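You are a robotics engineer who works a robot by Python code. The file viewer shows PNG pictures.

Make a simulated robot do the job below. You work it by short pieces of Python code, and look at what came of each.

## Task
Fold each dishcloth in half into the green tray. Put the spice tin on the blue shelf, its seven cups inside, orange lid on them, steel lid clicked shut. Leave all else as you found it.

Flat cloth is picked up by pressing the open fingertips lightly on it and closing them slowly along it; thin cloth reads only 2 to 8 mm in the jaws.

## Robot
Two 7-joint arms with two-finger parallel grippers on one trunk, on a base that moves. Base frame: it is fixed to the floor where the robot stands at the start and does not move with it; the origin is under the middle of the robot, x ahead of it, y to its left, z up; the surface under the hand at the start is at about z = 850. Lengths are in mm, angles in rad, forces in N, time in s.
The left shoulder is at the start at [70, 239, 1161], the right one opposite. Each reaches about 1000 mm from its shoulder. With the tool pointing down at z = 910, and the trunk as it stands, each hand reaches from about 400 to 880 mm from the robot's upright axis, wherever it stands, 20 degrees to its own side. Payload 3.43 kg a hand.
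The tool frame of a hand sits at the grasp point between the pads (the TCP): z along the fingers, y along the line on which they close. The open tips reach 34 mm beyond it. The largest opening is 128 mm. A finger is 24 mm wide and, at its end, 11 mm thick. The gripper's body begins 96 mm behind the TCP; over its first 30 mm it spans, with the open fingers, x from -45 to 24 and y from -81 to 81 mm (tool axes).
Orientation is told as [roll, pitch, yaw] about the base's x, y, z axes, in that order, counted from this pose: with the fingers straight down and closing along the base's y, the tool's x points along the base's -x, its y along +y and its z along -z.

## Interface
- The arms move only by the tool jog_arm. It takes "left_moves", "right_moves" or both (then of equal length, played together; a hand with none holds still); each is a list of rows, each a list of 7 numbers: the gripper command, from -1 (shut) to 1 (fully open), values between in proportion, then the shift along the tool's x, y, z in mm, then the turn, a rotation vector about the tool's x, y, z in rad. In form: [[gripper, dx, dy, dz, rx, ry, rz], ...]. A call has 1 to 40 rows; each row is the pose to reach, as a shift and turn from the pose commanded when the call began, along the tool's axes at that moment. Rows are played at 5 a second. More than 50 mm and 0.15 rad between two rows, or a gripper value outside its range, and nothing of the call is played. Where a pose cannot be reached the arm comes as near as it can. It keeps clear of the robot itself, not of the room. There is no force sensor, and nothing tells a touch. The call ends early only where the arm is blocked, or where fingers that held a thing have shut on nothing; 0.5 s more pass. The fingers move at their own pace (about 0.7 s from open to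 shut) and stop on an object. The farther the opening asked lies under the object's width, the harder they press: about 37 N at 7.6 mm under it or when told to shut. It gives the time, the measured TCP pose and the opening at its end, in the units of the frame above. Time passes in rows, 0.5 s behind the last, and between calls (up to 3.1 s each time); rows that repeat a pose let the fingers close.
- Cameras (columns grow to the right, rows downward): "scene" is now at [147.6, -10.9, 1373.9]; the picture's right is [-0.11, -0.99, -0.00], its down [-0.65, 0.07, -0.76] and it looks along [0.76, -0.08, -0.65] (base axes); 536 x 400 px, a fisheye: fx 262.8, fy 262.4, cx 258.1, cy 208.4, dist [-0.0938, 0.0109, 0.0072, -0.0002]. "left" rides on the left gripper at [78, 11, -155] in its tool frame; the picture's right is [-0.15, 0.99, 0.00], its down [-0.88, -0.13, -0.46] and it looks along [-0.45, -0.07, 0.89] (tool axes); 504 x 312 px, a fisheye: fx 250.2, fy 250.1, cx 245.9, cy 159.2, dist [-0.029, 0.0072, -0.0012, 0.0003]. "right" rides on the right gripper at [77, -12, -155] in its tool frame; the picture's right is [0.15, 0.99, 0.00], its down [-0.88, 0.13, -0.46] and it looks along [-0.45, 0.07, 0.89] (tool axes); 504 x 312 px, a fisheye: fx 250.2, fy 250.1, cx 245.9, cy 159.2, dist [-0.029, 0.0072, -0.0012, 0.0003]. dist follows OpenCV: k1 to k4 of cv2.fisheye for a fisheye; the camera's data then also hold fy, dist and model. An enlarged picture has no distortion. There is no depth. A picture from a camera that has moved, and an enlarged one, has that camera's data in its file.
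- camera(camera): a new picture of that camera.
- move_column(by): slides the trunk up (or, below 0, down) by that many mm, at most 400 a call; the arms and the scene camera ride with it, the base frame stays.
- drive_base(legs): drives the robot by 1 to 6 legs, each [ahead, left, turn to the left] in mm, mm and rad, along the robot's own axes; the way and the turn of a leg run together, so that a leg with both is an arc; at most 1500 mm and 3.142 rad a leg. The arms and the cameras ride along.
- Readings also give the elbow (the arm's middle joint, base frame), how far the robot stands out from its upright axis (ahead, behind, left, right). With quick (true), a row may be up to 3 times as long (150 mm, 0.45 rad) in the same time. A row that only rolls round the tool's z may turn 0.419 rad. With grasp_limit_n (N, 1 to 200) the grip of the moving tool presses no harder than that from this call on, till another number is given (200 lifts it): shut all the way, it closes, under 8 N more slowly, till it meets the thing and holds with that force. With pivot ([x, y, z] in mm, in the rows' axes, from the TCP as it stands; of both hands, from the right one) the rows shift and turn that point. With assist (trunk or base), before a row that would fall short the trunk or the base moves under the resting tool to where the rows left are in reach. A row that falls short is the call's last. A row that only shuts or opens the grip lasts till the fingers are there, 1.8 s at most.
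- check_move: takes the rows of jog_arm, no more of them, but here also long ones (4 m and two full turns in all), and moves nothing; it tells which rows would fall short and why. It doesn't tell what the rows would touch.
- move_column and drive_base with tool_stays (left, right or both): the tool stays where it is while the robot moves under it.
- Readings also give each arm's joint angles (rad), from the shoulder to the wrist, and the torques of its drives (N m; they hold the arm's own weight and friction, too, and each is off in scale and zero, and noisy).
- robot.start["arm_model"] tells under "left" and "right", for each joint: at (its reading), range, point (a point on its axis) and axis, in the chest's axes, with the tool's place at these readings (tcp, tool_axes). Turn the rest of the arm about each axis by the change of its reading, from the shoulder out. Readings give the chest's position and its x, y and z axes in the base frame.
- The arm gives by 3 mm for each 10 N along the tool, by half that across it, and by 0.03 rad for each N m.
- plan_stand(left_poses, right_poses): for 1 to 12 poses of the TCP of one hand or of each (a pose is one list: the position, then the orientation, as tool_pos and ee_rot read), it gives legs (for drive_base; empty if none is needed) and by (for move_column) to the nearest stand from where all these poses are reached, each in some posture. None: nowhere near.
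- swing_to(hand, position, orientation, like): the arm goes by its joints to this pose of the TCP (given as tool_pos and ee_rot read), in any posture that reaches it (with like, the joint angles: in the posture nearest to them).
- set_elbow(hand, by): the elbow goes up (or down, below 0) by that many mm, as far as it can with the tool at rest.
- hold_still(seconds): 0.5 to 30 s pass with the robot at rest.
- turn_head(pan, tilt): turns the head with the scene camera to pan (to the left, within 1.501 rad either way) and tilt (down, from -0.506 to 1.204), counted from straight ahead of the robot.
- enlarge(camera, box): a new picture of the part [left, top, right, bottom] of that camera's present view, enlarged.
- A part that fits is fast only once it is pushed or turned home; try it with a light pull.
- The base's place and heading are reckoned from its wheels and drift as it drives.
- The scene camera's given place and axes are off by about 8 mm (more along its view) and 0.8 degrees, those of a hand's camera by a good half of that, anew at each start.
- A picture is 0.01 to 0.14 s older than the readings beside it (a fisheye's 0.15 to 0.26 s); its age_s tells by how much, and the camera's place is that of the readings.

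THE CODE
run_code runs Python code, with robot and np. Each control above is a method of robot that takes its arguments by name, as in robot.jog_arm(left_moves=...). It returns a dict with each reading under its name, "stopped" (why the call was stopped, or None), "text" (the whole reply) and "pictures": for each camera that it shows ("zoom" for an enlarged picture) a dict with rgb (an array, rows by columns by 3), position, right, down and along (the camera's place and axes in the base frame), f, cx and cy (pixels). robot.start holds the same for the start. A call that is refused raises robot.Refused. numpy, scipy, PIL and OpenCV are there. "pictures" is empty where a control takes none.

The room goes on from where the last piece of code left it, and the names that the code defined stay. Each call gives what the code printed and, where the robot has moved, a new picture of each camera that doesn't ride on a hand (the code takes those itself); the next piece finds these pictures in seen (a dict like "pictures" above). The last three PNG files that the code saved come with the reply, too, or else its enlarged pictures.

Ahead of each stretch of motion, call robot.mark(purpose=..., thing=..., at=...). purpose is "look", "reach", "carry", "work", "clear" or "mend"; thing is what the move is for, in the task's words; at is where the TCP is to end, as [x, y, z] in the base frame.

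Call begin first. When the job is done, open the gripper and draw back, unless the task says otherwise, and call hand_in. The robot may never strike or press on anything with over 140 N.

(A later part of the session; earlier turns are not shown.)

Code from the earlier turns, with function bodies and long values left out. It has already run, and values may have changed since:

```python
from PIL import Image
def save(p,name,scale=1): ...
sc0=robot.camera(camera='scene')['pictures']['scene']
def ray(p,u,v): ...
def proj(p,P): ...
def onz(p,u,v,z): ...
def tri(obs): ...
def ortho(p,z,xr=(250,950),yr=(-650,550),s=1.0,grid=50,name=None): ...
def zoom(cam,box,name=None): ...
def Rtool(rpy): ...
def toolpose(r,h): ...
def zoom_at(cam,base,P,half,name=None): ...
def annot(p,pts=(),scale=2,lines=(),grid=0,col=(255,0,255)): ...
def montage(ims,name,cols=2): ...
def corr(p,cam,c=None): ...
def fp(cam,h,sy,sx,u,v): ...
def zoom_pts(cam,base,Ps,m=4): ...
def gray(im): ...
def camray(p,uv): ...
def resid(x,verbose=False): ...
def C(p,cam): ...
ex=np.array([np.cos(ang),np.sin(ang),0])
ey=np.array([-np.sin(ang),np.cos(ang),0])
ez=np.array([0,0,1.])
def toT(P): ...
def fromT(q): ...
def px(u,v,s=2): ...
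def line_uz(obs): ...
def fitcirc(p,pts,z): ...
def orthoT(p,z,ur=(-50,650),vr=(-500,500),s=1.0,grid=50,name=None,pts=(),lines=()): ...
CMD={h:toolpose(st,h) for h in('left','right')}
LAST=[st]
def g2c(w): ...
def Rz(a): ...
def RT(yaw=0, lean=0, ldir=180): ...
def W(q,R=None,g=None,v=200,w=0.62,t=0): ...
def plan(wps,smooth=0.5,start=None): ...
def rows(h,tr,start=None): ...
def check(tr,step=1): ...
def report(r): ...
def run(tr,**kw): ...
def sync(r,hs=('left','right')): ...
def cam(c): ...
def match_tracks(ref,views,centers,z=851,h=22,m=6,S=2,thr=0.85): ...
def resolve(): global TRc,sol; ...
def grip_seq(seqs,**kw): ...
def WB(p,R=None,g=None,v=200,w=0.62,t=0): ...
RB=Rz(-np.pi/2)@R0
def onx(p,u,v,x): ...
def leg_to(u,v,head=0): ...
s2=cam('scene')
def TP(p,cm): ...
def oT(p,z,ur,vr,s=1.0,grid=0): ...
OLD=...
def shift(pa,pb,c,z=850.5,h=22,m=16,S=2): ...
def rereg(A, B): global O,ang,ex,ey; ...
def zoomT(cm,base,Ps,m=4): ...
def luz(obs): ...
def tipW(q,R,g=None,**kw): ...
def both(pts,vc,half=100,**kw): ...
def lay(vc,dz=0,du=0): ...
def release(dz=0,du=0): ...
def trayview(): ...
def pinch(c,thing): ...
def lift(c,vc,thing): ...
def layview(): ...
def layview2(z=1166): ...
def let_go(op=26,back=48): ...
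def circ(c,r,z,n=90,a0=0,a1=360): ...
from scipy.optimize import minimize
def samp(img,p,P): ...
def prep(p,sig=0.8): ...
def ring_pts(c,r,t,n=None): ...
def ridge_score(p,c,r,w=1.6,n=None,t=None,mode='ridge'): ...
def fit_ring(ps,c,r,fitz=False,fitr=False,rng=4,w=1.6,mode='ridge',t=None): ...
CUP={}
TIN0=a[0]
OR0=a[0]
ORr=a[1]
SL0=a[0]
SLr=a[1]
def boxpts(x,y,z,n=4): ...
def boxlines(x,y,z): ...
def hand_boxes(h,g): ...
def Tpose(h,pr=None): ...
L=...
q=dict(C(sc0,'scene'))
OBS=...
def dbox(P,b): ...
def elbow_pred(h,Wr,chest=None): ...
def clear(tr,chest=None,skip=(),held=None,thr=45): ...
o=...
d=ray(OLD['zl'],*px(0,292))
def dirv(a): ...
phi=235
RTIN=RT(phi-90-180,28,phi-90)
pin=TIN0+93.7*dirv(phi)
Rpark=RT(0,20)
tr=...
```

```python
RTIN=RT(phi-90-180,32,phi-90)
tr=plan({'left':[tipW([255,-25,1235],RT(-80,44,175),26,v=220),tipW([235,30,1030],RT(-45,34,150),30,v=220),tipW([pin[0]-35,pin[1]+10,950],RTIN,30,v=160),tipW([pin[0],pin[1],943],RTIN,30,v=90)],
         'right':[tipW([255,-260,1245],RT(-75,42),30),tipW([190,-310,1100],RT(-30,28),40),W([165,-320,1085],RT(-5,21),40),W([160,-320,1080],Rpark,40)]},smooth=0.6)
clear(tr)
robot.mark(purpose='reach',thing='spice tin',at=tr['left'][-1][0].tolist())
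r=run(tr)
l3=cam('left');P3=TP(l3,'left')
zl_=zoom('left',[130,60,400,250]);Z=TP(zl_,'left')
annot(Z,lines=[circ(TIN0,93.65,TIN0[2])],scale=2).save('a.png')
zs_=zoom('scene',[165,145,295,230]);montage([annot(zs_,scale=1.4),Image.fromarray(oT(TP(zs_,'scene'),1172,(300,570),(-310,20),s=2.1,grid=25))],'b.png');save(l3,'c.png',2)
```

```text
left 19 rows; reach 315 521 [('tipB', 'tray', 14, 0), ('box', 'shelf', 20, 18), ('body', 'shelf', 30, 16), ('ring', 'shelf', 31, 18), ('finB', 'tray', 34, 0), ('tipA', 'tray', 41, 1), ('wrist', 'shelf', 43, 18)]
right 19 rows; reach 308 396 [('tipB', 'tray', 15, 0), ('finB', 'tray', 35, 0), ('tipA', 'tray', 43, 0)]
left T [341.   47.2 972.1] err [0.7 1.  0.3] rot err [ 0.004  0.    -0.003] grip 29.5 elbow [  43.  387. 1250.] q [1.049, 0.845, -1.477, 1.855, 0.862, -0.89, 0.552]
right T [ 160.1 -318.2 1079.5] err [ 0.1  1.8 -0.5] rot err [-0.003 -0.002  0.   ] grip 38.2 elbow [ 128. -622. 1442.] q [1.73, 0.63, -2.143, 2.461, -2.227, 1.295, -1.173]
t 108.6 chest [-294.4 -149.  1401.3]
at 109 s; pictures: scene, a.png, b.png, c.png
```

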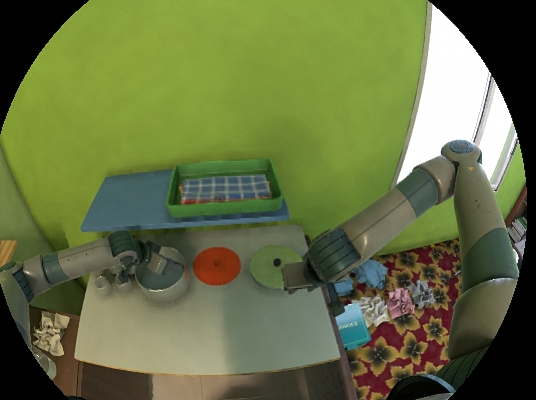

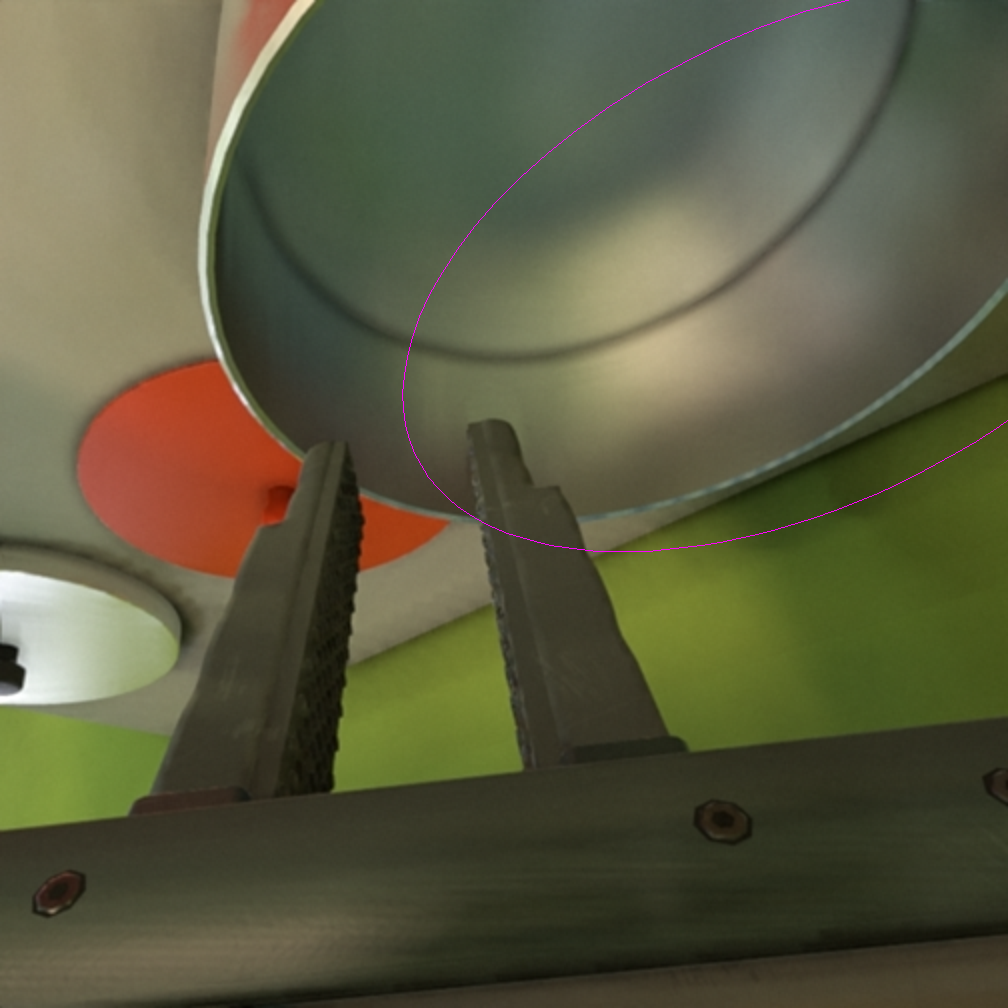

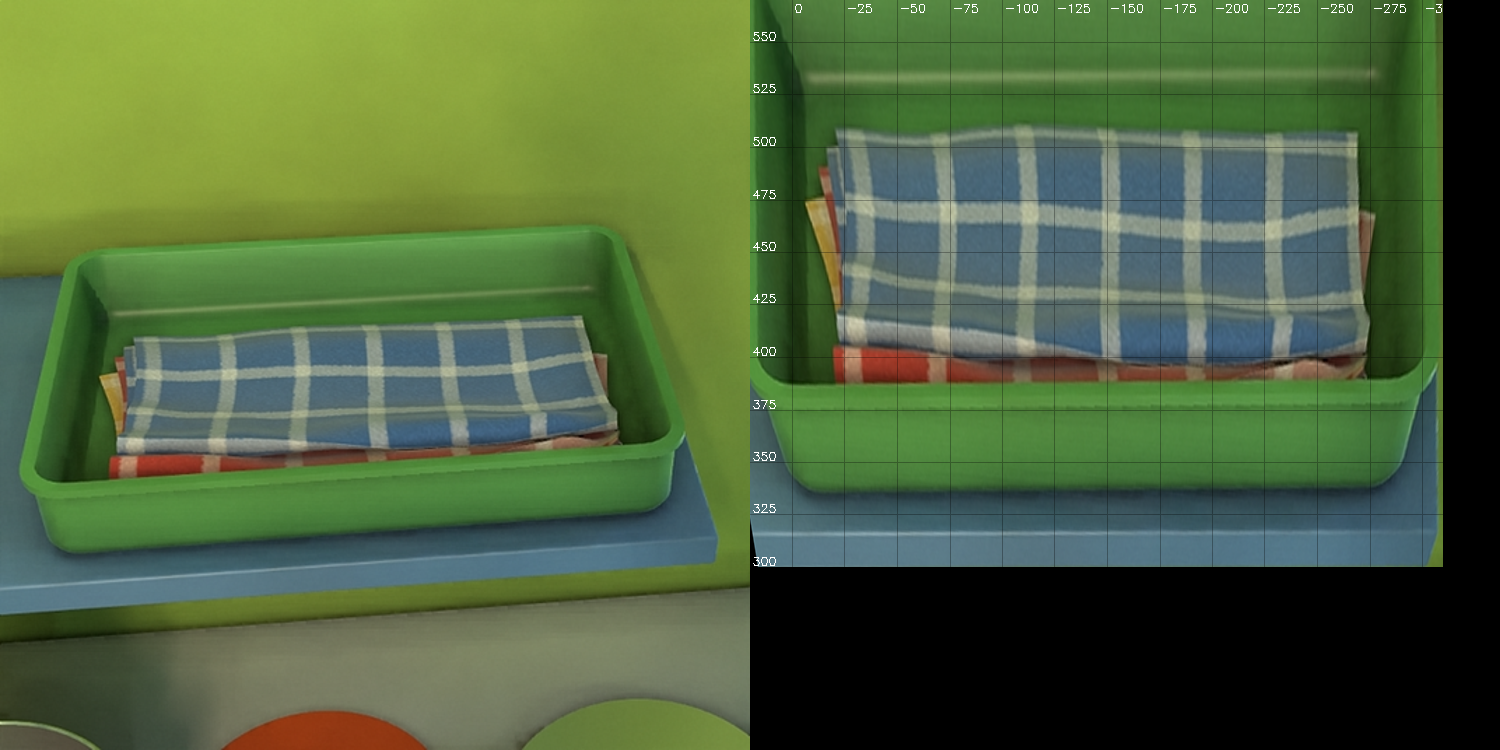

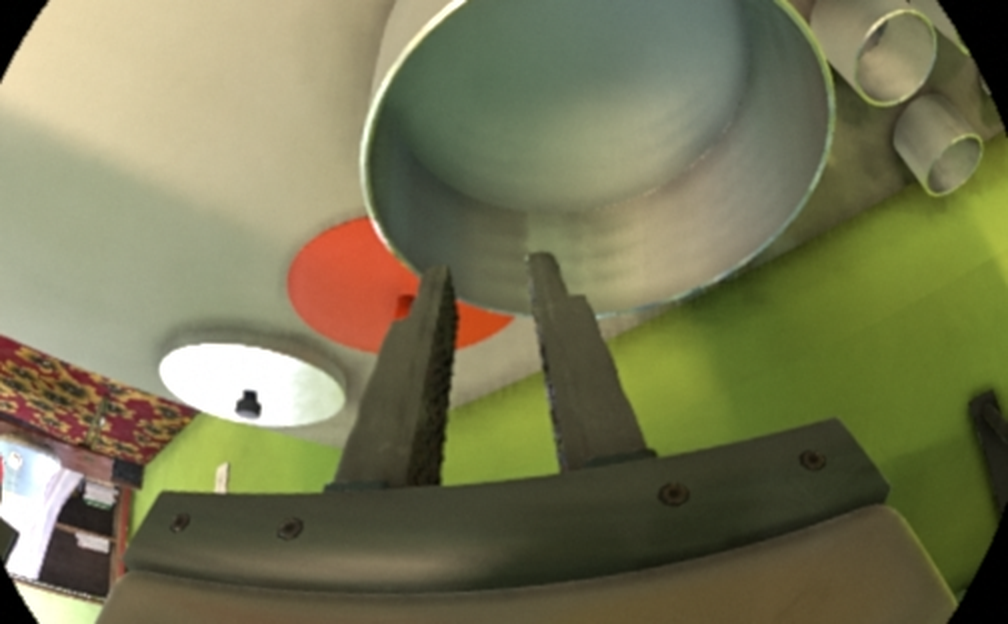

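```python
ztn2=zoom('scene',[85,225,200,320]);Pt2=TP(ztn2,'scene')
annot(Pt2,lines=[circ(TIN0,93.65,TIN0[2]),circ(TIN0,94.7,850)]+[circ(c,28.8,c[2]) for c in CUP.values()],scale=2).save('a.png')
annot(P3,lines=[circ(TIN0,93.65,TIN0[2]),circ(OR0,ORr,OR0[2]),circ(SL0,SLr,SL0[2])]+[circ(c,28.8,c[2]) for c in CUP.values()],scale=2.5).save('b.png')
print(r['text'])
for i,(p,R,g) in enumerate(tr['left']): print(i,toT(p+34*R[:,2]).round(0),g)
```

```text
clock: 108.6
left_tool_pos: [645.9, -128.4, 972.1]
left_ee_rot: [0.002, -0.555, -1.04]
left_grip_width: 29.5
left_joint angles: [1.049, 0.845, -1.477, 1.855, 0.862, -0.89, 0.552]
left_joint torques: [21.89, 5.05, 10.1, 2.06, 0.59, 0.66, -0.47]
left_elbow: [514.0, 304.0, 1250.0]
right_tool_pos: [330.5, -386.8, 1079.5]
right_ee_rot: [-0.002, -0.352, -0.424]
right_grip_width: 38.2
right_joint angles: [1.73, 0.63, -2.143, 2.461, -2.227, 1.295, -1.173]
right_joint torques: [18.34, -1.18, 5.81, 0.71, -0.38, 0.03, -0.03]
right_elbow: [176.0, -650.0, 1442.0]
left joints allow a turn about the tool's z of: [4.538, -3.665]
right joints allow a turn about the tool's z of: [4.712, -2.094]
trunk travel left (down, up): [-882.0, 58.0]
robot x, y, heading: [-19.2, -42.0, -0.426]
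stands out: [680.0, 300.0, 610.0, 550.0]
chest position: [-13.9, -45.3, 1401.3]
chest axes: [[0.9086, -0.4176, -0.0039], [0.4176, 0.9086, -0.0005], [0.0037, -0.0012, 1.0]]
head pan, tilt: [-0.11, 0.702]
0 [ 358.  -44. 1236.] 24.13946596795745
1 [ 339.  -41. 1235.] 24.48813088785106
2 [ 308.  -35. 1235.] 25.044470180050823
3 [ 278.  -27. 1228.] 25.711800594104922
4 [ 259.  -20. 1212.] 26.340623611302757
5 [ 250.  -12. 1187.] 26.93052125178941
6 [ 247.   -4. 1157.] 27.50072265736143
7 [ 244.    4. 1128.] 28.070924062933447
8 [ 242.   12. 1099.] 28.64112546850547
9 [ 239.   19. 1070.] 29.205269693856074
10 [ 242.   26. 1043.] 29.643259277649463
11 [ 252.   32. 1019.] 29.90931490869139
12 [270.  37. 997.] 30.0
13 [291.  40. 977.] 30.0
14 [312.  42. 961.] 30.0
15 [330.  42. 950.] 30.0
16 [344.  39. 945.] 30.0
17 [352.  37. 944.] 30.0
18 [355.  36. 943.] 30.0
at 109 s; pictures: a.png, b.png
```

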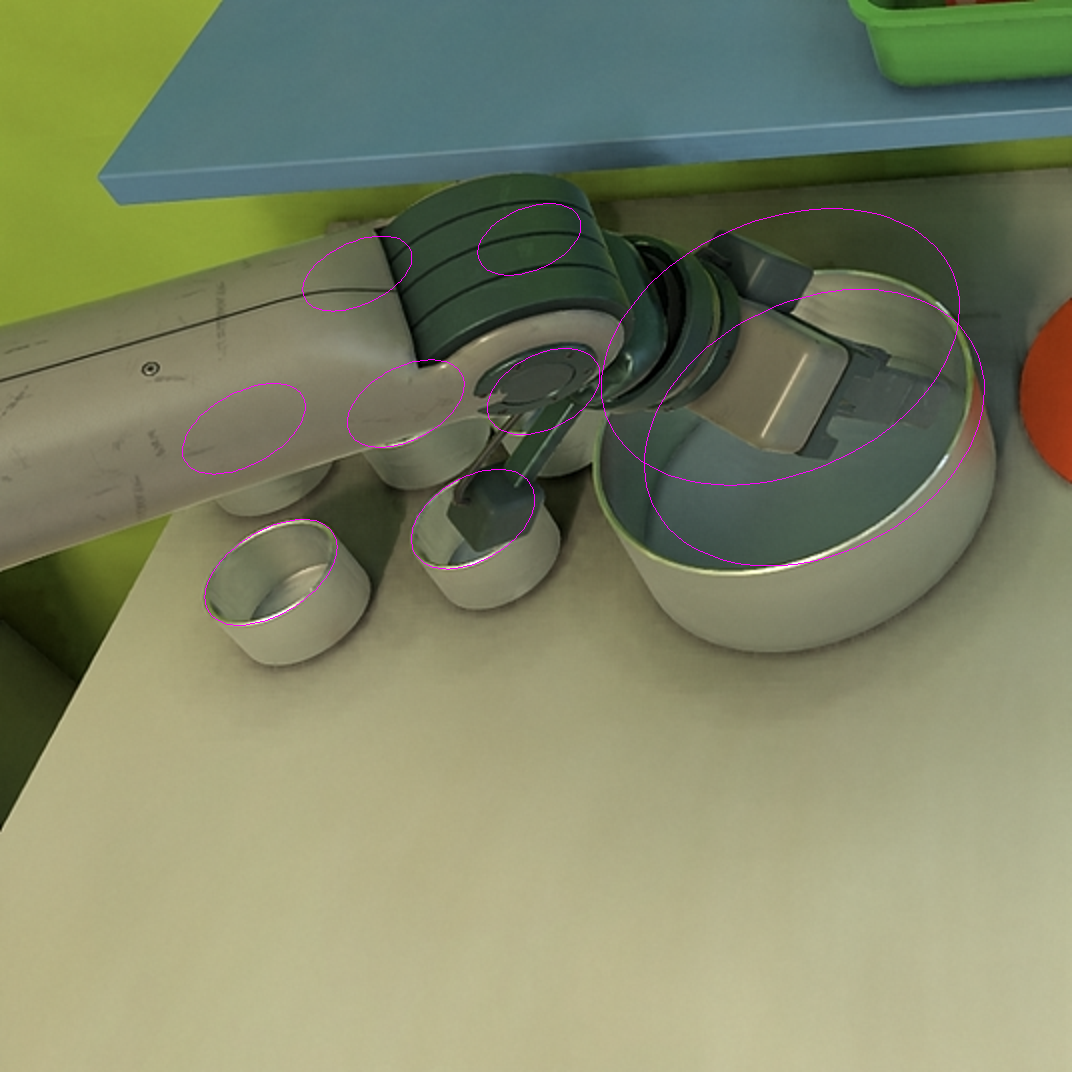

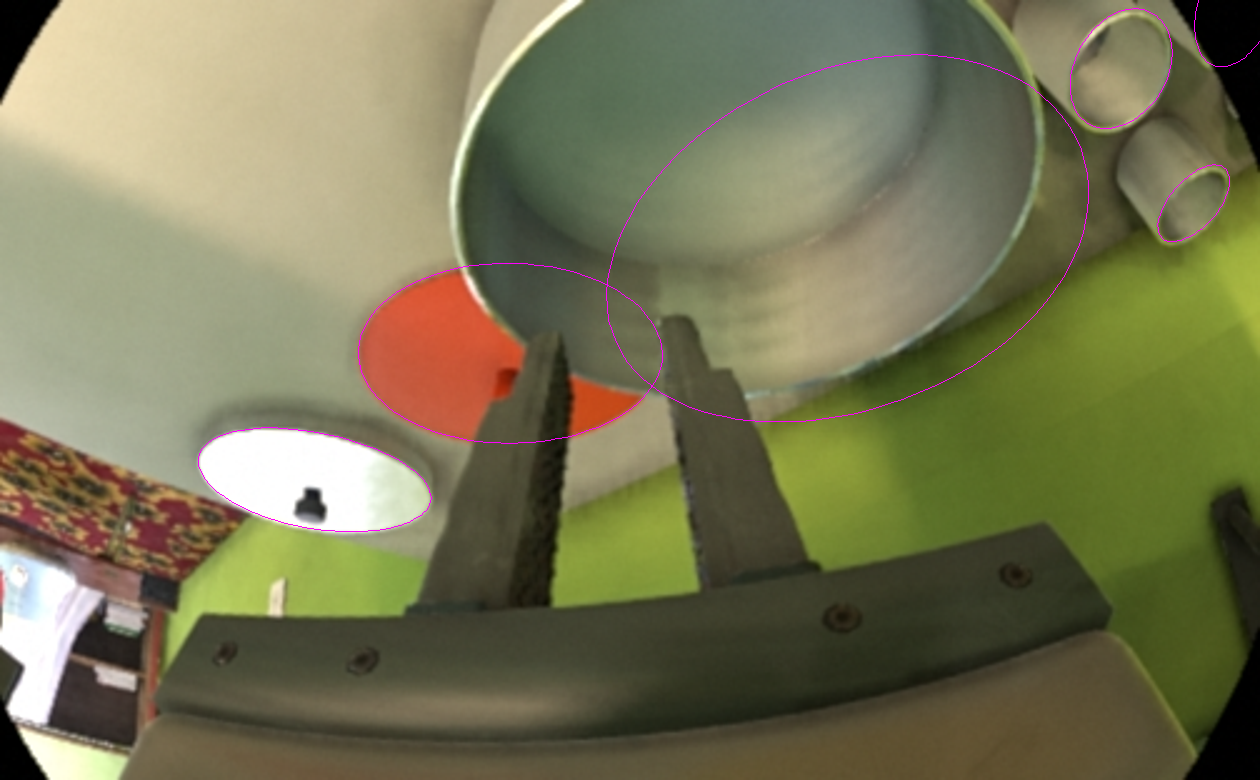

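```python
pts=[(205,250),(232,110),(300,10),(262,410),(420,505),(600,517),(800,455),(1000,295)]
P=onz(Z,*np.array([px(*a) for a in pts]).T,927)[:,:2]
A_=np.c_[2*P,np.ones(len(P))];s_=np.linalg.lstsq(A_,(P**2).sum(1),rcond=None)[0];print(s_[:2],np.sqrt(s_[2]+s_[0]**2+s_[1]**2))
a=fit_ring([Z,Pt2],[*s_[:2],927],93.65,True,True,rng=4);print(a);TIN1=a[0]
print(fit_ring([Z],TIN1,93.65),fit_ring([Pt2],TIN1,93.65))
montage([annot(Z,lines=[circ(TIN1,93.65,TIN1[2])],scale=1.4),annot(Pt2,lines=[circ(TIN1,93.65,TIN1[2]),circ(TIN1,94.7,850)],scale=1.3)],'a.png')
zb_=zoom('left',[440,170,504,290]);save(zb_,'b.png',1.5)
```

```text
[360.127 101.594] 94.46349485426539
(array([357.639, 101.275, 928.302]), np.float64(93.45754747237578), np.float64(3.2141528129577637))
(array([358.611,  99.904, 928.302]), 93.65, np.float64(2.815124273300171)) (array([357.628, 101.538, 928.302]), 93.65, np.float64(4.40468168258667))
at 109 s; pictures: a.png, b.png
```

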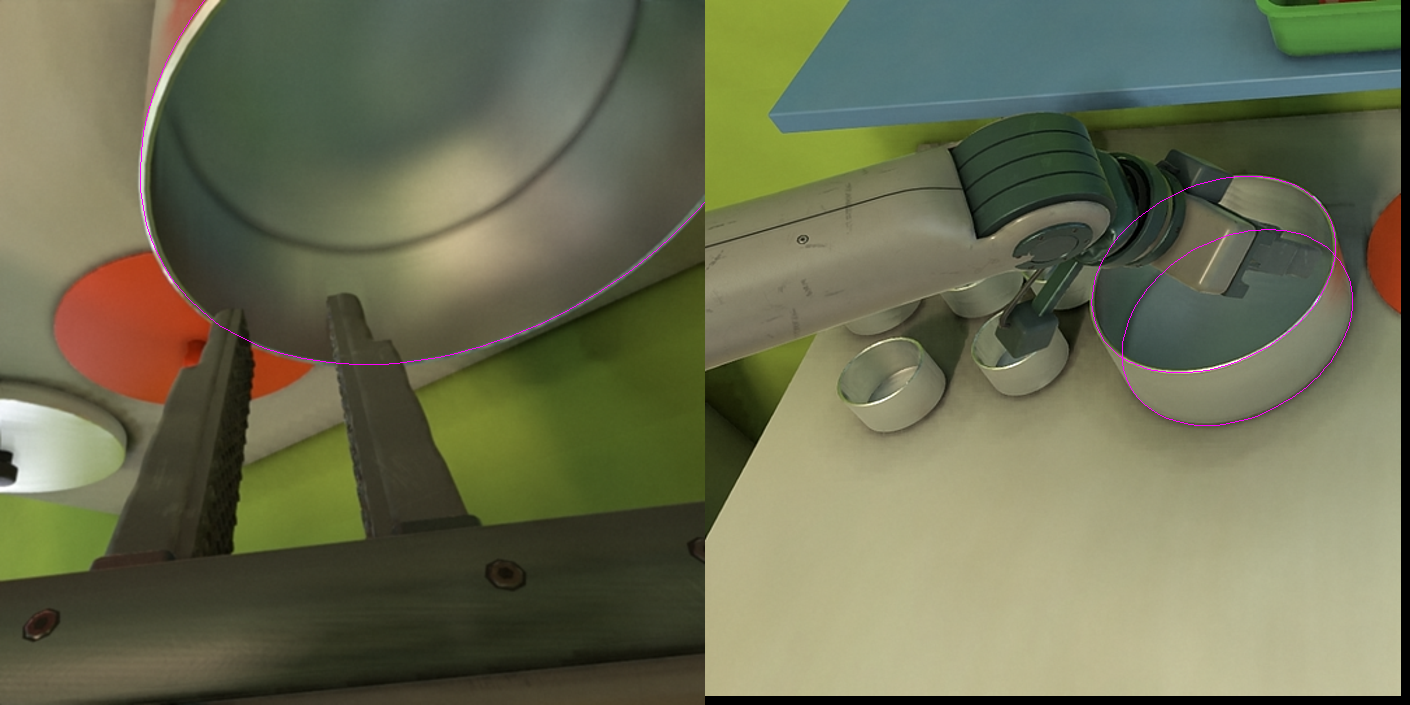

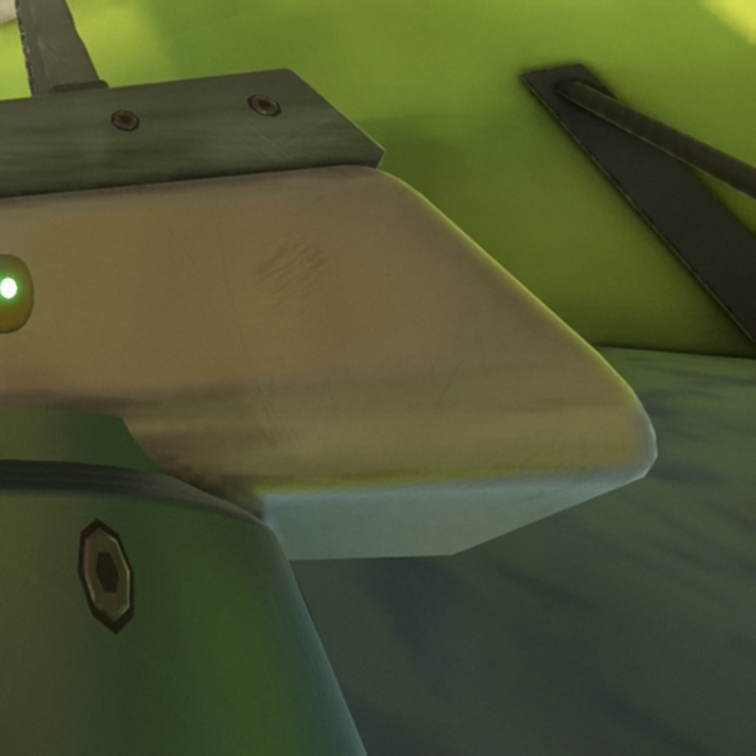

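```python
Zb=TP(zb_,'left')
for a in[(520,76),(583,65),(565,88),(756,185)]:
    d=ray(Zb,*px(*a,1.5));o=Zb['position'];print(a,(o+d*(599-o[0])/d[0]).round(0),(o+d*(253-o[1])/d[1]).round(0))
TIN1=np.array([358.0,100.8,927.5])
RTIN=RT(-35,21,145)
pin=TIN1+93.3*dirv(235)+7.5*dirv(325)-[0.5,1.0,0]
tr=plan({'left':[tipW([pin[0],pin[1],945],RTIN,30,v=100),tipW([pin[0],pin[1],945],RTIN,30,t=0.1),tipW([pin[0],pin[1],884],RTIN,30,v=80)]},smooth=0.4)
clear(tr)
robot.mark(purpose='reach',thing='spice tin',at=tr['left'][-1][0].tolist())
r=run(tr)
Z=TP(zoom('left',[130,0,420,250]),'left');a=fit_ring([Z],TIN1,93.65);print(a)
annot(Z,lines=[circ(TIN1,93.65,TIN1[2])],scale=1.5).save('a.png')
if np.linalg.norm(a[0]-TIN1)<3:
    r=grip_seq({'left':[20,10,0,0,0]})
    Z=TP(zoom('left',[130,0,420,250]),'left');print(fit_ring([Z],TIN1,93.65))
    annot(Z,lines=[circ(TIN1,93.65,TIN1[2])],scale=1.5).save('b.png')
```

```text
(520, 76) [ 599.  237. 1022.] [ 659.  253. 1016.]
(583, 65) [ 599.  260. 1022.] [ 577.  253. 1025.]
(565, 88) [ 599.  248. 1032.] [ 615.  253. 1031.]
(756, 185) [ 599.  273. 1082.] [ 543.  253. 1078.]
left 9 rows; reach 505 531 [('box', 'shelf', 20, 0), ('body', 'shelf', 23, 2), ('tipA', 'table', 30, 8), ('tipB', 'table', 30, 8), ('ring', 'shelf', 32, 0), ('wrist', 'shelf', 45, 0)]
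left T [300.7  27.3 916. ] err [0.6 1.2 0.3] rot err [-0.002  0.003 -0.004] grip 29.5 elbow [  61.  357. 1230.] q [1.028, 0.75, -1.543, 1.819, 0.888, -1.026, 0.588]
right T [ 160.1 -318.7 1079.7] err [ 0.1  1.3 -0.3] rot err [-0.003 -0.002 -0.002] grip 38.2 elbow [ 128. -622. 1442.] q [1.73, 0.63, -2.143, 2.461, -2.227, 1.295, -1.175]
t 110.7 chest [-294.2 -149.3 1401.6]
(array([356.903, 100.746, 927.5  ]), 93.65, np.float64(2.82283353805542))
left T [300.5  26.8 916.1] err [0.4 0.8 0.4] rot err [ 0.004  0.    -0.006] grip 5.0 elbow [  62.  355. 1229.] q [1.03, 0.749, -1.545, 1.819, 0.885, -1.033, 0.59]
right T [ 160.2 -318.9 1079.6] err [ 0.2  1.1 -0.4] rot err [-0.003 -0.002 -0.002] grip 38.2 elbow [ 128. -622. 1442.] q [1.73, 0.63, -2.143, 2.461, -2.227, 1.295, -1.175]
t 112.3 chest [-294.2 -149.4 1401.6]
(array([354.272, 100.537, 927.5  ]), 93.65, np.float64(2.764470338821411))
at 112 s; pictures: scene, a.png, b.png
```

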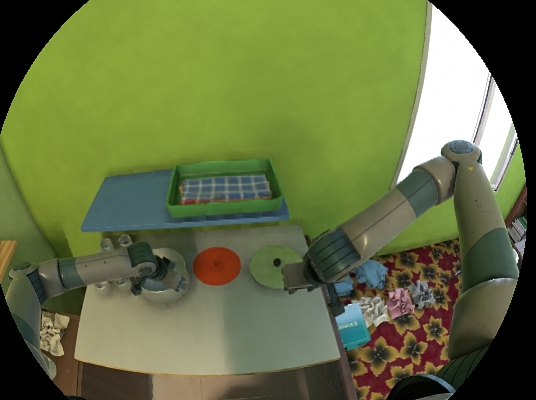

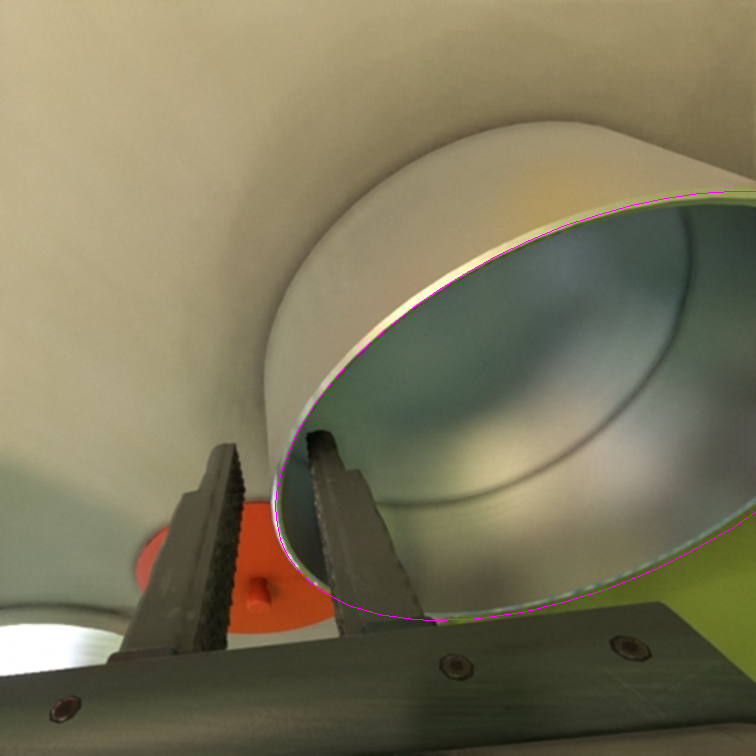

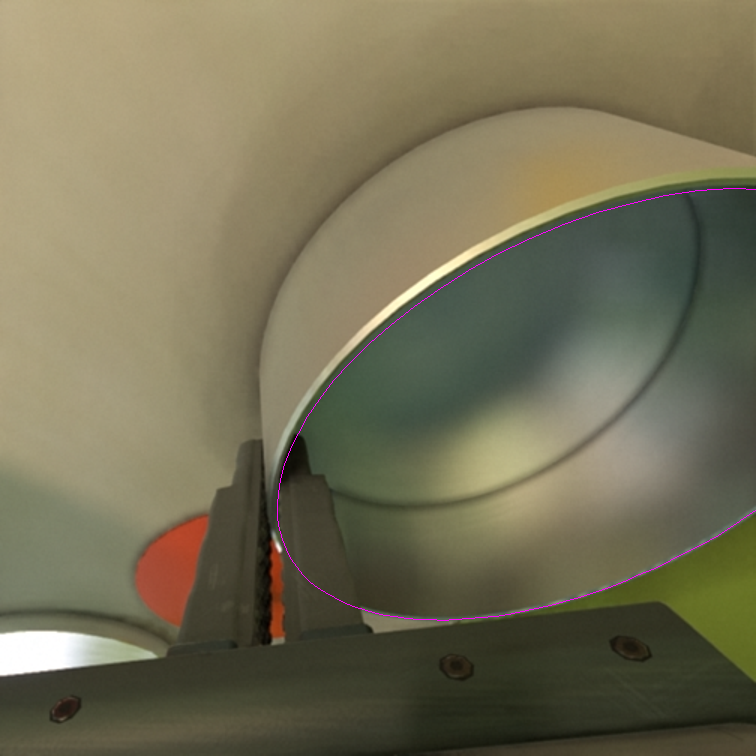

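```python
def TW(d,h='left',**kw): return WB(CMD[h][0]+ex*d[0]+ey*d[1]+ez*d[2],**kw)
tinpts=np.vstack([circ((354.3,100.6),95,z,24) for z in(850,890,928)])
pT,RTt=Tpose('left');heldTin=(tinpts-pT)@RTt
tr=plan({'left':[TW([-3,0,20],v=60),TW([-145,0,70],v=150)]},smooth=0.6)
clear(tr,held={'left':heldTin});check(tr)
robot.mark(purpose='carry',thing='spice tin',at=tr['left'][-1][0].tolist())
r=run(tr)
def fit_ring3(ps,c,r,n=(0,0,1),w=1.6,mode='ridge',rng=4,trng=0.06,t=None):
    c=np.array(c,float);n0=np.array(n,float)
    f=lambda x:-sum(ridge_score(p,c+x[:3],r,w,n=n0+[x[3]/r,x[4]/r,0],mode=mode,t=t) for p in ps)
    rs=np.random.RandomState(0);cand=[np.zeros(5)]+[np.r_[rs.uniform(-rng,rng,3),rs.uniform(-trng*r,trng*r,2)] for _ in range(1500)]
    cand.sort(key=f);res=[minimize(f,x0,method='Nelder-Mead',options=dict(initial_simplex=np.vstack([x0,x0+0.8*np.eye(5)]),xatol=0.03,fatol=1e-3)) for x0 in cand[:8]]
    s=min(res,key=lambda s:s.fun);x=s.x;n=n0+[x[3]/r,x[4]/r,0]
    return c+x[:3],n/np.linalg.norm(n),-s.fun/len(ps)
c0=np.array([354.3-145,100.6,927.5+70]);sN=cam('scene')
Z=TP(zoom('left',[190,20,470,250]),'left');S_=TP(zoomT('scene',sN,circ(c0,110,c0[2],8).tolist()+circ(c0,110,c0[2]-80,8).tolist()),'scene')
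c,n,sc=fit_ring3([Z,S_],c0,93.65);print(c,n,sc)
tt=np.linspace(0,6.3,90)
montage([annot(Z,lines=[ring_pts(c,93.65,tt,n),ring_pts(c-77.5*n,94.7,tt,n)],scale=1.4),annot(S_,lines=[ring_pts(c,93.65,tt,n),ring_pts(c-77.5*n,94.7,tt,n)],scale=1.3)],'a.png')
```

```text
left 10 rows; reach 370 529 [('held', 'table', 2, 0), ('tipA', 'table', 32, 0), ('tipB', 'table', 32, 0)]
every row is in reach
left T [155.2  26.8 986. ] err [0.  0.8 0.3] rot err [-0.001 -0.001 -0.002] grip 5.0 elbow [  16.  406. 1244.] q [0.991, 0.908, -1.546, 2.347, 0.726, -1.276, 0.895]
right T [ 160.3 -318.5 1079.7] err [ 0.3  1.5 -0.3] rot err [-0.003 -0.002 -0.002] grip 38.2 elbow [ 128. -622. 1442.] q [1.73, 0.63, -2.143, 2.459, -2.227, 1.293, -1.175]
t 114.7 chest [-294.7 -149.  1401.6]
[207.834 101.203 999.721] [-0.016  0.015  1.   ] 3.8072357177734375
at 115 s; pictures: scene, a.png
```

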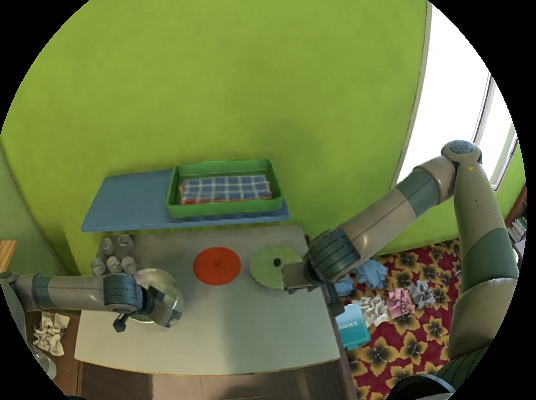

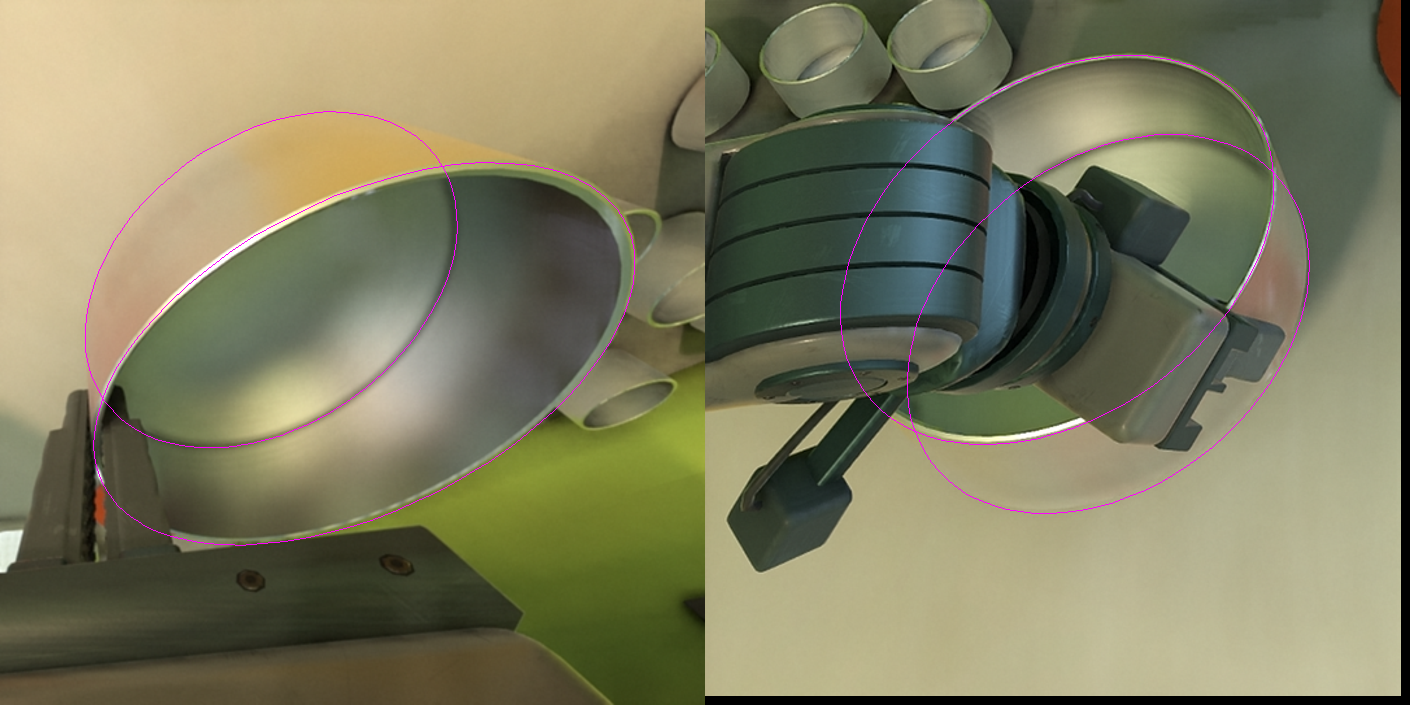

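```python
cur=np.array([208.3,101.0,921.0])  # centre of the tin's base now
def tinW(q,**kw): return TW(np.array(q)-cur,**kw)
tr=plan({'left':[tinW([215,125,1080],v=170),tinW([222,150,1195],v=170),tinW([300,160,1205],v=170),tinW([430,165,1185],v=150),tinW([450,165,1172],v=70),tinW([450,165,1163],v=35)]},smooth=0.5)
clear(tr,held={'left':heldTin});check(tr)
```

```text
left 21 rows; reach 323 560 [('held', 'shelf', 3, 20), ('held', 'brkL4', 21, 20), ('held', 'brkL5', 21, 20), ('held', 'brkL6', 21, 20), ('held', 'brkL7', 21, 20), ('held', 'brkL8', 21, 20), ('held', 'brkL3', 22, 20), ('held', 'brkL2', 25, 20), ('tipA', 'shelf', 33, 20), ('tipB', 'shelf', 33, 20), ('held', 'brkL1', 41, 20)]
every row is in reach
at 115 s; pictures: scene
```

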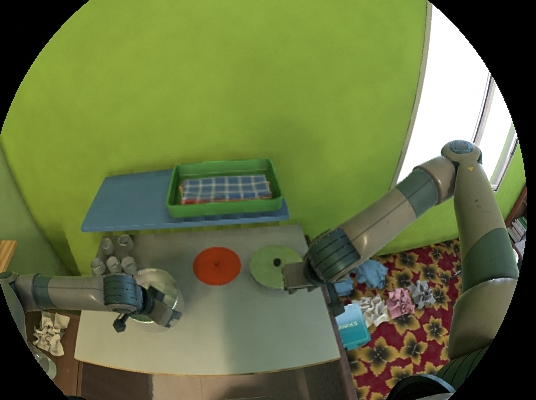

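```python
tr=plan({'left':[tinW([212,130,1080],v=170),tinW([216,155,1205],v=170),tinW([300,162,1210],v=170),tinW([430,165,1187],v=150),tinW([450,165,1173],v=70),tinW([450,165,1164],v=35)]},smooth=0.5)
tinpts=np.vstack([circ((354.3,100.6),95,z,36) for z in np.linspace(850,928,8)]);heldTin=(tinpts-pT)@RTt
ds=[]
for p,R,g in tr['left']:
    p,R=Tpose('left',(p,R));ds.append(round(dbox(heldTin@R.T+p,OBS['shelf']).min()))
print(ds)
rr=check(tr)
if min(ds[:-5])>=14 and 'every row' in rr['text']:
    robot.mark(purpose='carry',thing='spice tin',at=tr['left'][-1][0].tolist())
    r=run(tr)
    c0=np.array([450,165,1164+77.5]);sN=cam('scene')
    Z=TP(zoom('left',[190,20,470,250]),'left');S_=TP(zoomT('scene',sN,circ(c0,110,c0[2],8).tolist()+circ(c0,110,c0[2]-80,8).tolist()),'scene')
    c,n,sc=fit_ring3([Z,S_],c0,93.65);print(c,n,sc)
    montage([annot(Z,lines=[ring_pts(c,93.65,tt,n),ring_pts(c-77.5*n,94.7,tt,n)],scale=1.4),annot(S_,lines=[ring_pts(c,93.65,tt,n),ring_pts(c-77.5*n,94.7,tt,n)],scale=1.3)],'a.png')
```

```text
[138, 118, 88, 57, 29, 22, 21, 20, 24, 38, 47, 48, 46, 41, 36, 30, 24, 17, 10, 6, 4]
every row is in reach
left T [ 396.9   90.8 1229.3] err [0.  0.8 0.6] rot err [-0.002  0.001 -0.005] grip 5.0 elbow [  91.  377. 1381.] q [1.491, 0.812, -1.3, 1.714, 1.44, -1.431, 0.279]
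right T [ 160.2 -318.5 1079.7] err [ 0.2  1.5 -0.3] rot err [-0.003 -0.002 -0.002] grip 38.2 elbow [ 127. -622. 1442.] q [1.742, 0.63, -2.143, 2.466, -2.217, 1.293, -1.173]
t 119.3 chest [-293.6 -148.9 1397.6]
[ 449.066  164.578 1242.538] [0.007 0.015 1.   ] 4.179319381713867
at 119 s; pictures: scene, a.png
```

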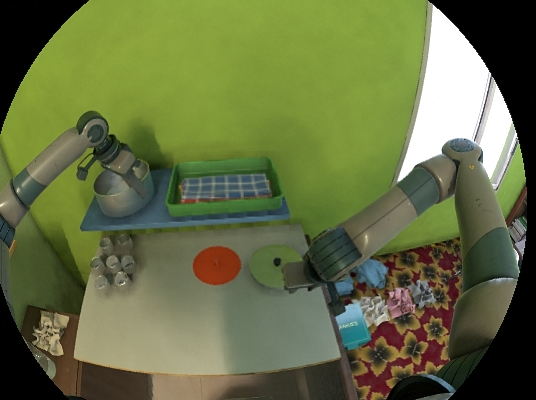

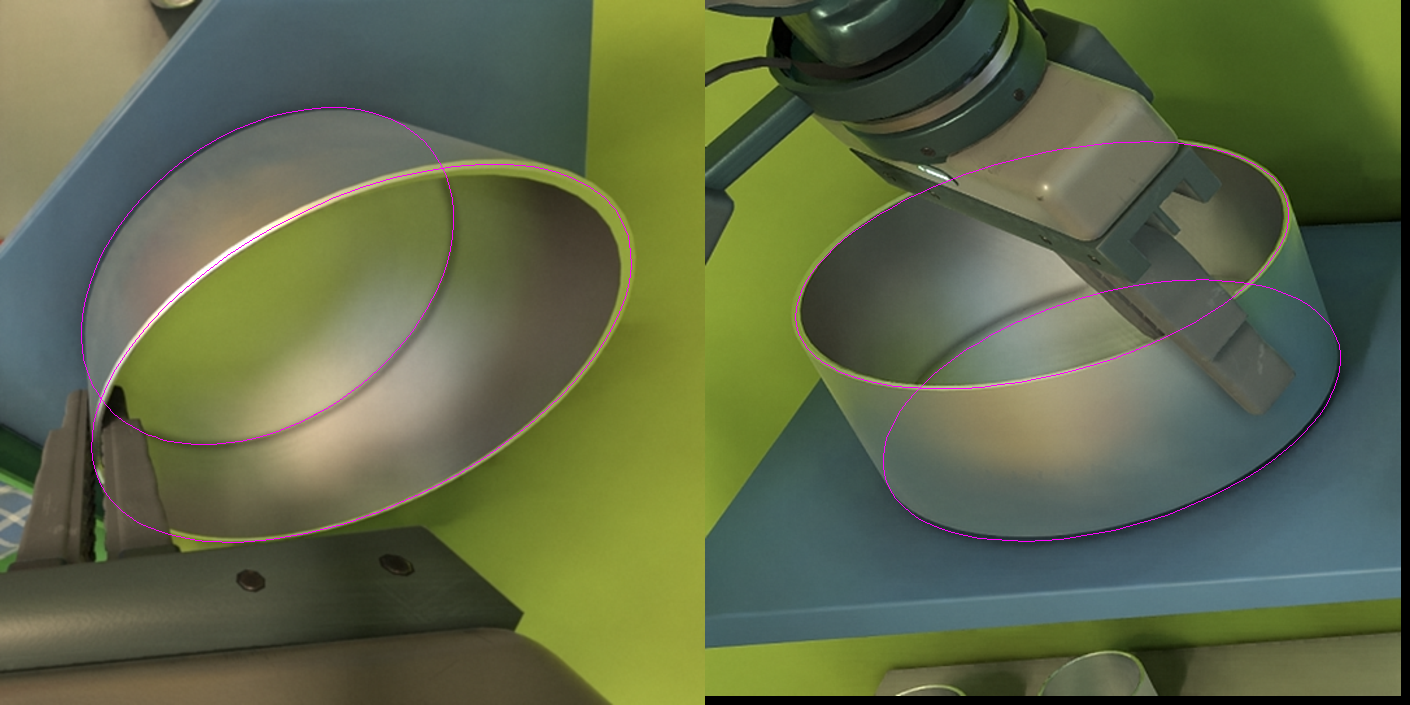

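```python
tr=plan({'left':[TW([0,0,-6.5],v=15)]},smooth=0.3)
r0_=LAST[0];r=run(tr);print(r['left_joint torques'],r0_['left_joint torques'])
c0=np.array([449,164.6,1236.5]);sN=cam('scene')
Z=TP(zoom('left',[190,20,470,250]),'left');S_=TP(zoomT('scene',sN,circ(c0,110,c0[2],8).tolist()+circ(c0,110,c0[2]-80,8).tolist()),'scene')
c,n,sc=fit_ring3([Z,S_],c0,93.65);print(c,n,sc)
montage([annot(Z,lines=[ring_pts(c,93.65,tt,n)],scale=1.4),annot(S_,lines=[ring_pts(c,93.65,tt,n)],scale=1.3)],'a.png')
```

```text
left T [ 397.    90.4 1226.1] err [0.2 0.3 3.9] rot err [ 0.007 -0.    -0.005] grip 5.0 elbow [  92.  375. 1380.] q [1.487, 0.806, -1.304, 1.709, 1.436, -1.433, 0.278]
right T [ 160.  -319.  1079.7] err [-0.   1.  -0.3] rot err [-0.003 -0.002 -0.002] grip 38.2 elbow [ 127. -622. 1442.] q [1.742, 0.63, -2.143, 2.466, -2.218, 1.293, -1.173]
t 120.3 chest [-294.3 -149.6 1397.7]
[24.22, 0.53, 9.44, -0.74, 0.61, 0.14, -0.65] [28.35, 1.19, 12.06, -0.48, 0.47, 0.8, -0.56]
[ 450.361  164.658 1238.177] [0.002 0.001 1.   ] 5.123529434204102
at 120 s; pictures: scene, a.png
```

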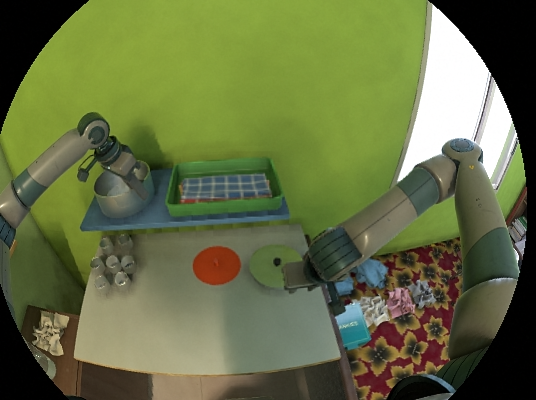

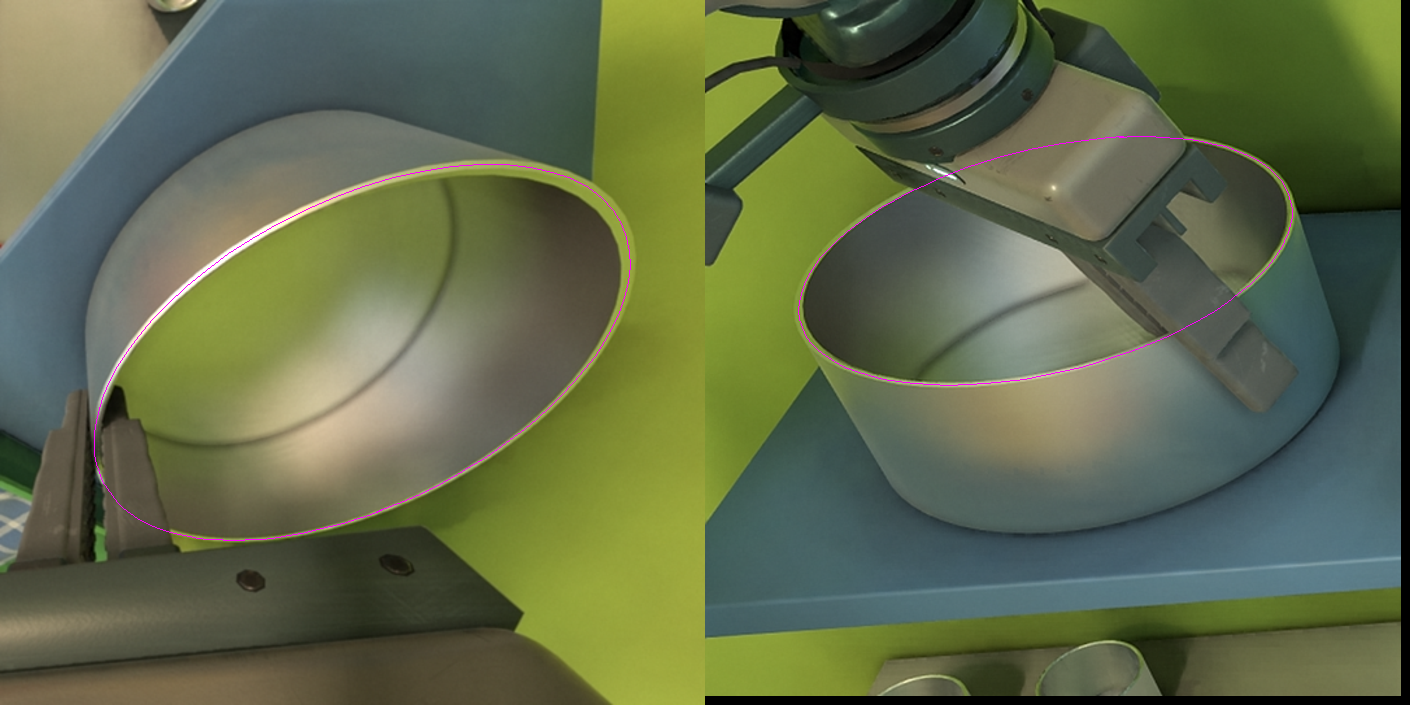

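```python
RV=RT(-45)
tr=plan({'left':[TW([0,0,2],g=26,t=0.5),TW([0,0,3],g=26,t=0.2),TW([0,0,75],g=26,v=140),tipW([260,190,1255],RT(-40,10,145),13,v=220),tipW([190,275,1120],RV,13,v=220),tipW([190,290,1010],RV,13,v=200)]},smooth=0.5)
clear(tr);check(tr)
# the ride
dlt=np.array([101,97,0.]);ch=toT(LAST[0]['chest position'])
for f in(0.5,1):
    sh=ex*dlt[0]*f+ey*dlt[1]*f
    clear({'left':[(tr['left'][-1][0]+sh,)+tr['left'][-1][1:]],'right':[(CMD['right'][0]+sh,CMD['right'][1],40)]},chest=ch+dlt*f,thr=70)
```

```text
left 20 rows; reach 459 565 [('tipB', 'shelf', 27, 0), ('tipA', 'shelf', 27, 0), ('tipB', 'tray', 44, 4)]
every row is in reach
left 1 rows; reach 479 479 [('box', 'shelf', 44, 0), ('body', 'shelf', 61, 0), ('elbow', 'wood', 63, 0), ('ring', 'shelf', 63, 0), ('upper', 'wood', 70, 0)]
right 1 rows; reach 329 329 []
left 1 rows; reach 479 479 [('elbow', 'wood', 36, 0), ('box', 'shelf', 37, 0), ('upper', 'wood', 43, 0), ('fore', 'wood', 56, 0), ('ring', 'shelf', 57, 0), ('body', 'shelf', 60, 0)]
right 1 rows; reach 329 329 []
at 120 s; pictures: scene
```

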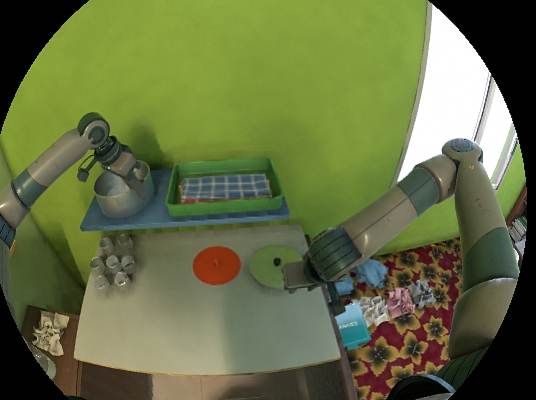

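```python
robot.mark(purpose='clear',thing='spice tin',at=tr['left'][-1][0].tolist())
r=run(tr)
p,R=Tpose('left');print(elbow_pred('left',p-236*R[:,2]))
sN=cam('scene');c0=np.array([450,164.6,1238.]);S_=TP(zoomT('scene',sN,circ(c0,110,c0[2],8).tolist()+circ(c0,110,c0[2]-80,8).tolist()),'scene')
print(fit_ring([S_],c0,93.65));OLD['tinshelf']=S_
l4=cam('left');save(l4,'a.png',2)
OLD['cupsB']=TP(zoom('scene',[82,228,152,298]),'scene');OLD['lidsB']=TP(zoom('scene',[186,230,310,300]),'scene')
montage([annot(S_,lines=[circ(c0,93.65,1238)],scale=1.3),annot(OLD['cupsB'],scale=1.3)],'b.png')
```

```text
left T [ 190.3  291.3 1044.6] err [0.3 1.3 0.6] rot err [ 0.001 -0.004  0.   ] grip 12.2 elbow [ -79.  489. 1350.] q [1.213, 1.276, -1.477, 2.0, 1.367, -1.388, -0.042]
right T [ 160.1 -318.  1079.8] err [ 0.1  2.  -0.2] rot err [-0.003 -0.002 -0.002] grip 38.2 elbow [ 128. -622. 1443.] q [1.735, 0.63, -2.147, 2.459, -2.225, 1.29, -1.173]
t 125.6 chest [-295.1 -148.2 1401.1]
(array([-229.099,   90.82 , 1401.1  ]), array([ -81.808,  486.457, 1322.061]), np.float64(479.56400155243193))
(array([ 450.909,  165.272, 1238.   ]), 93.65, np.float64(5.294090270996094))
at 126 s; pictures: scene, a.png, b.png
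```

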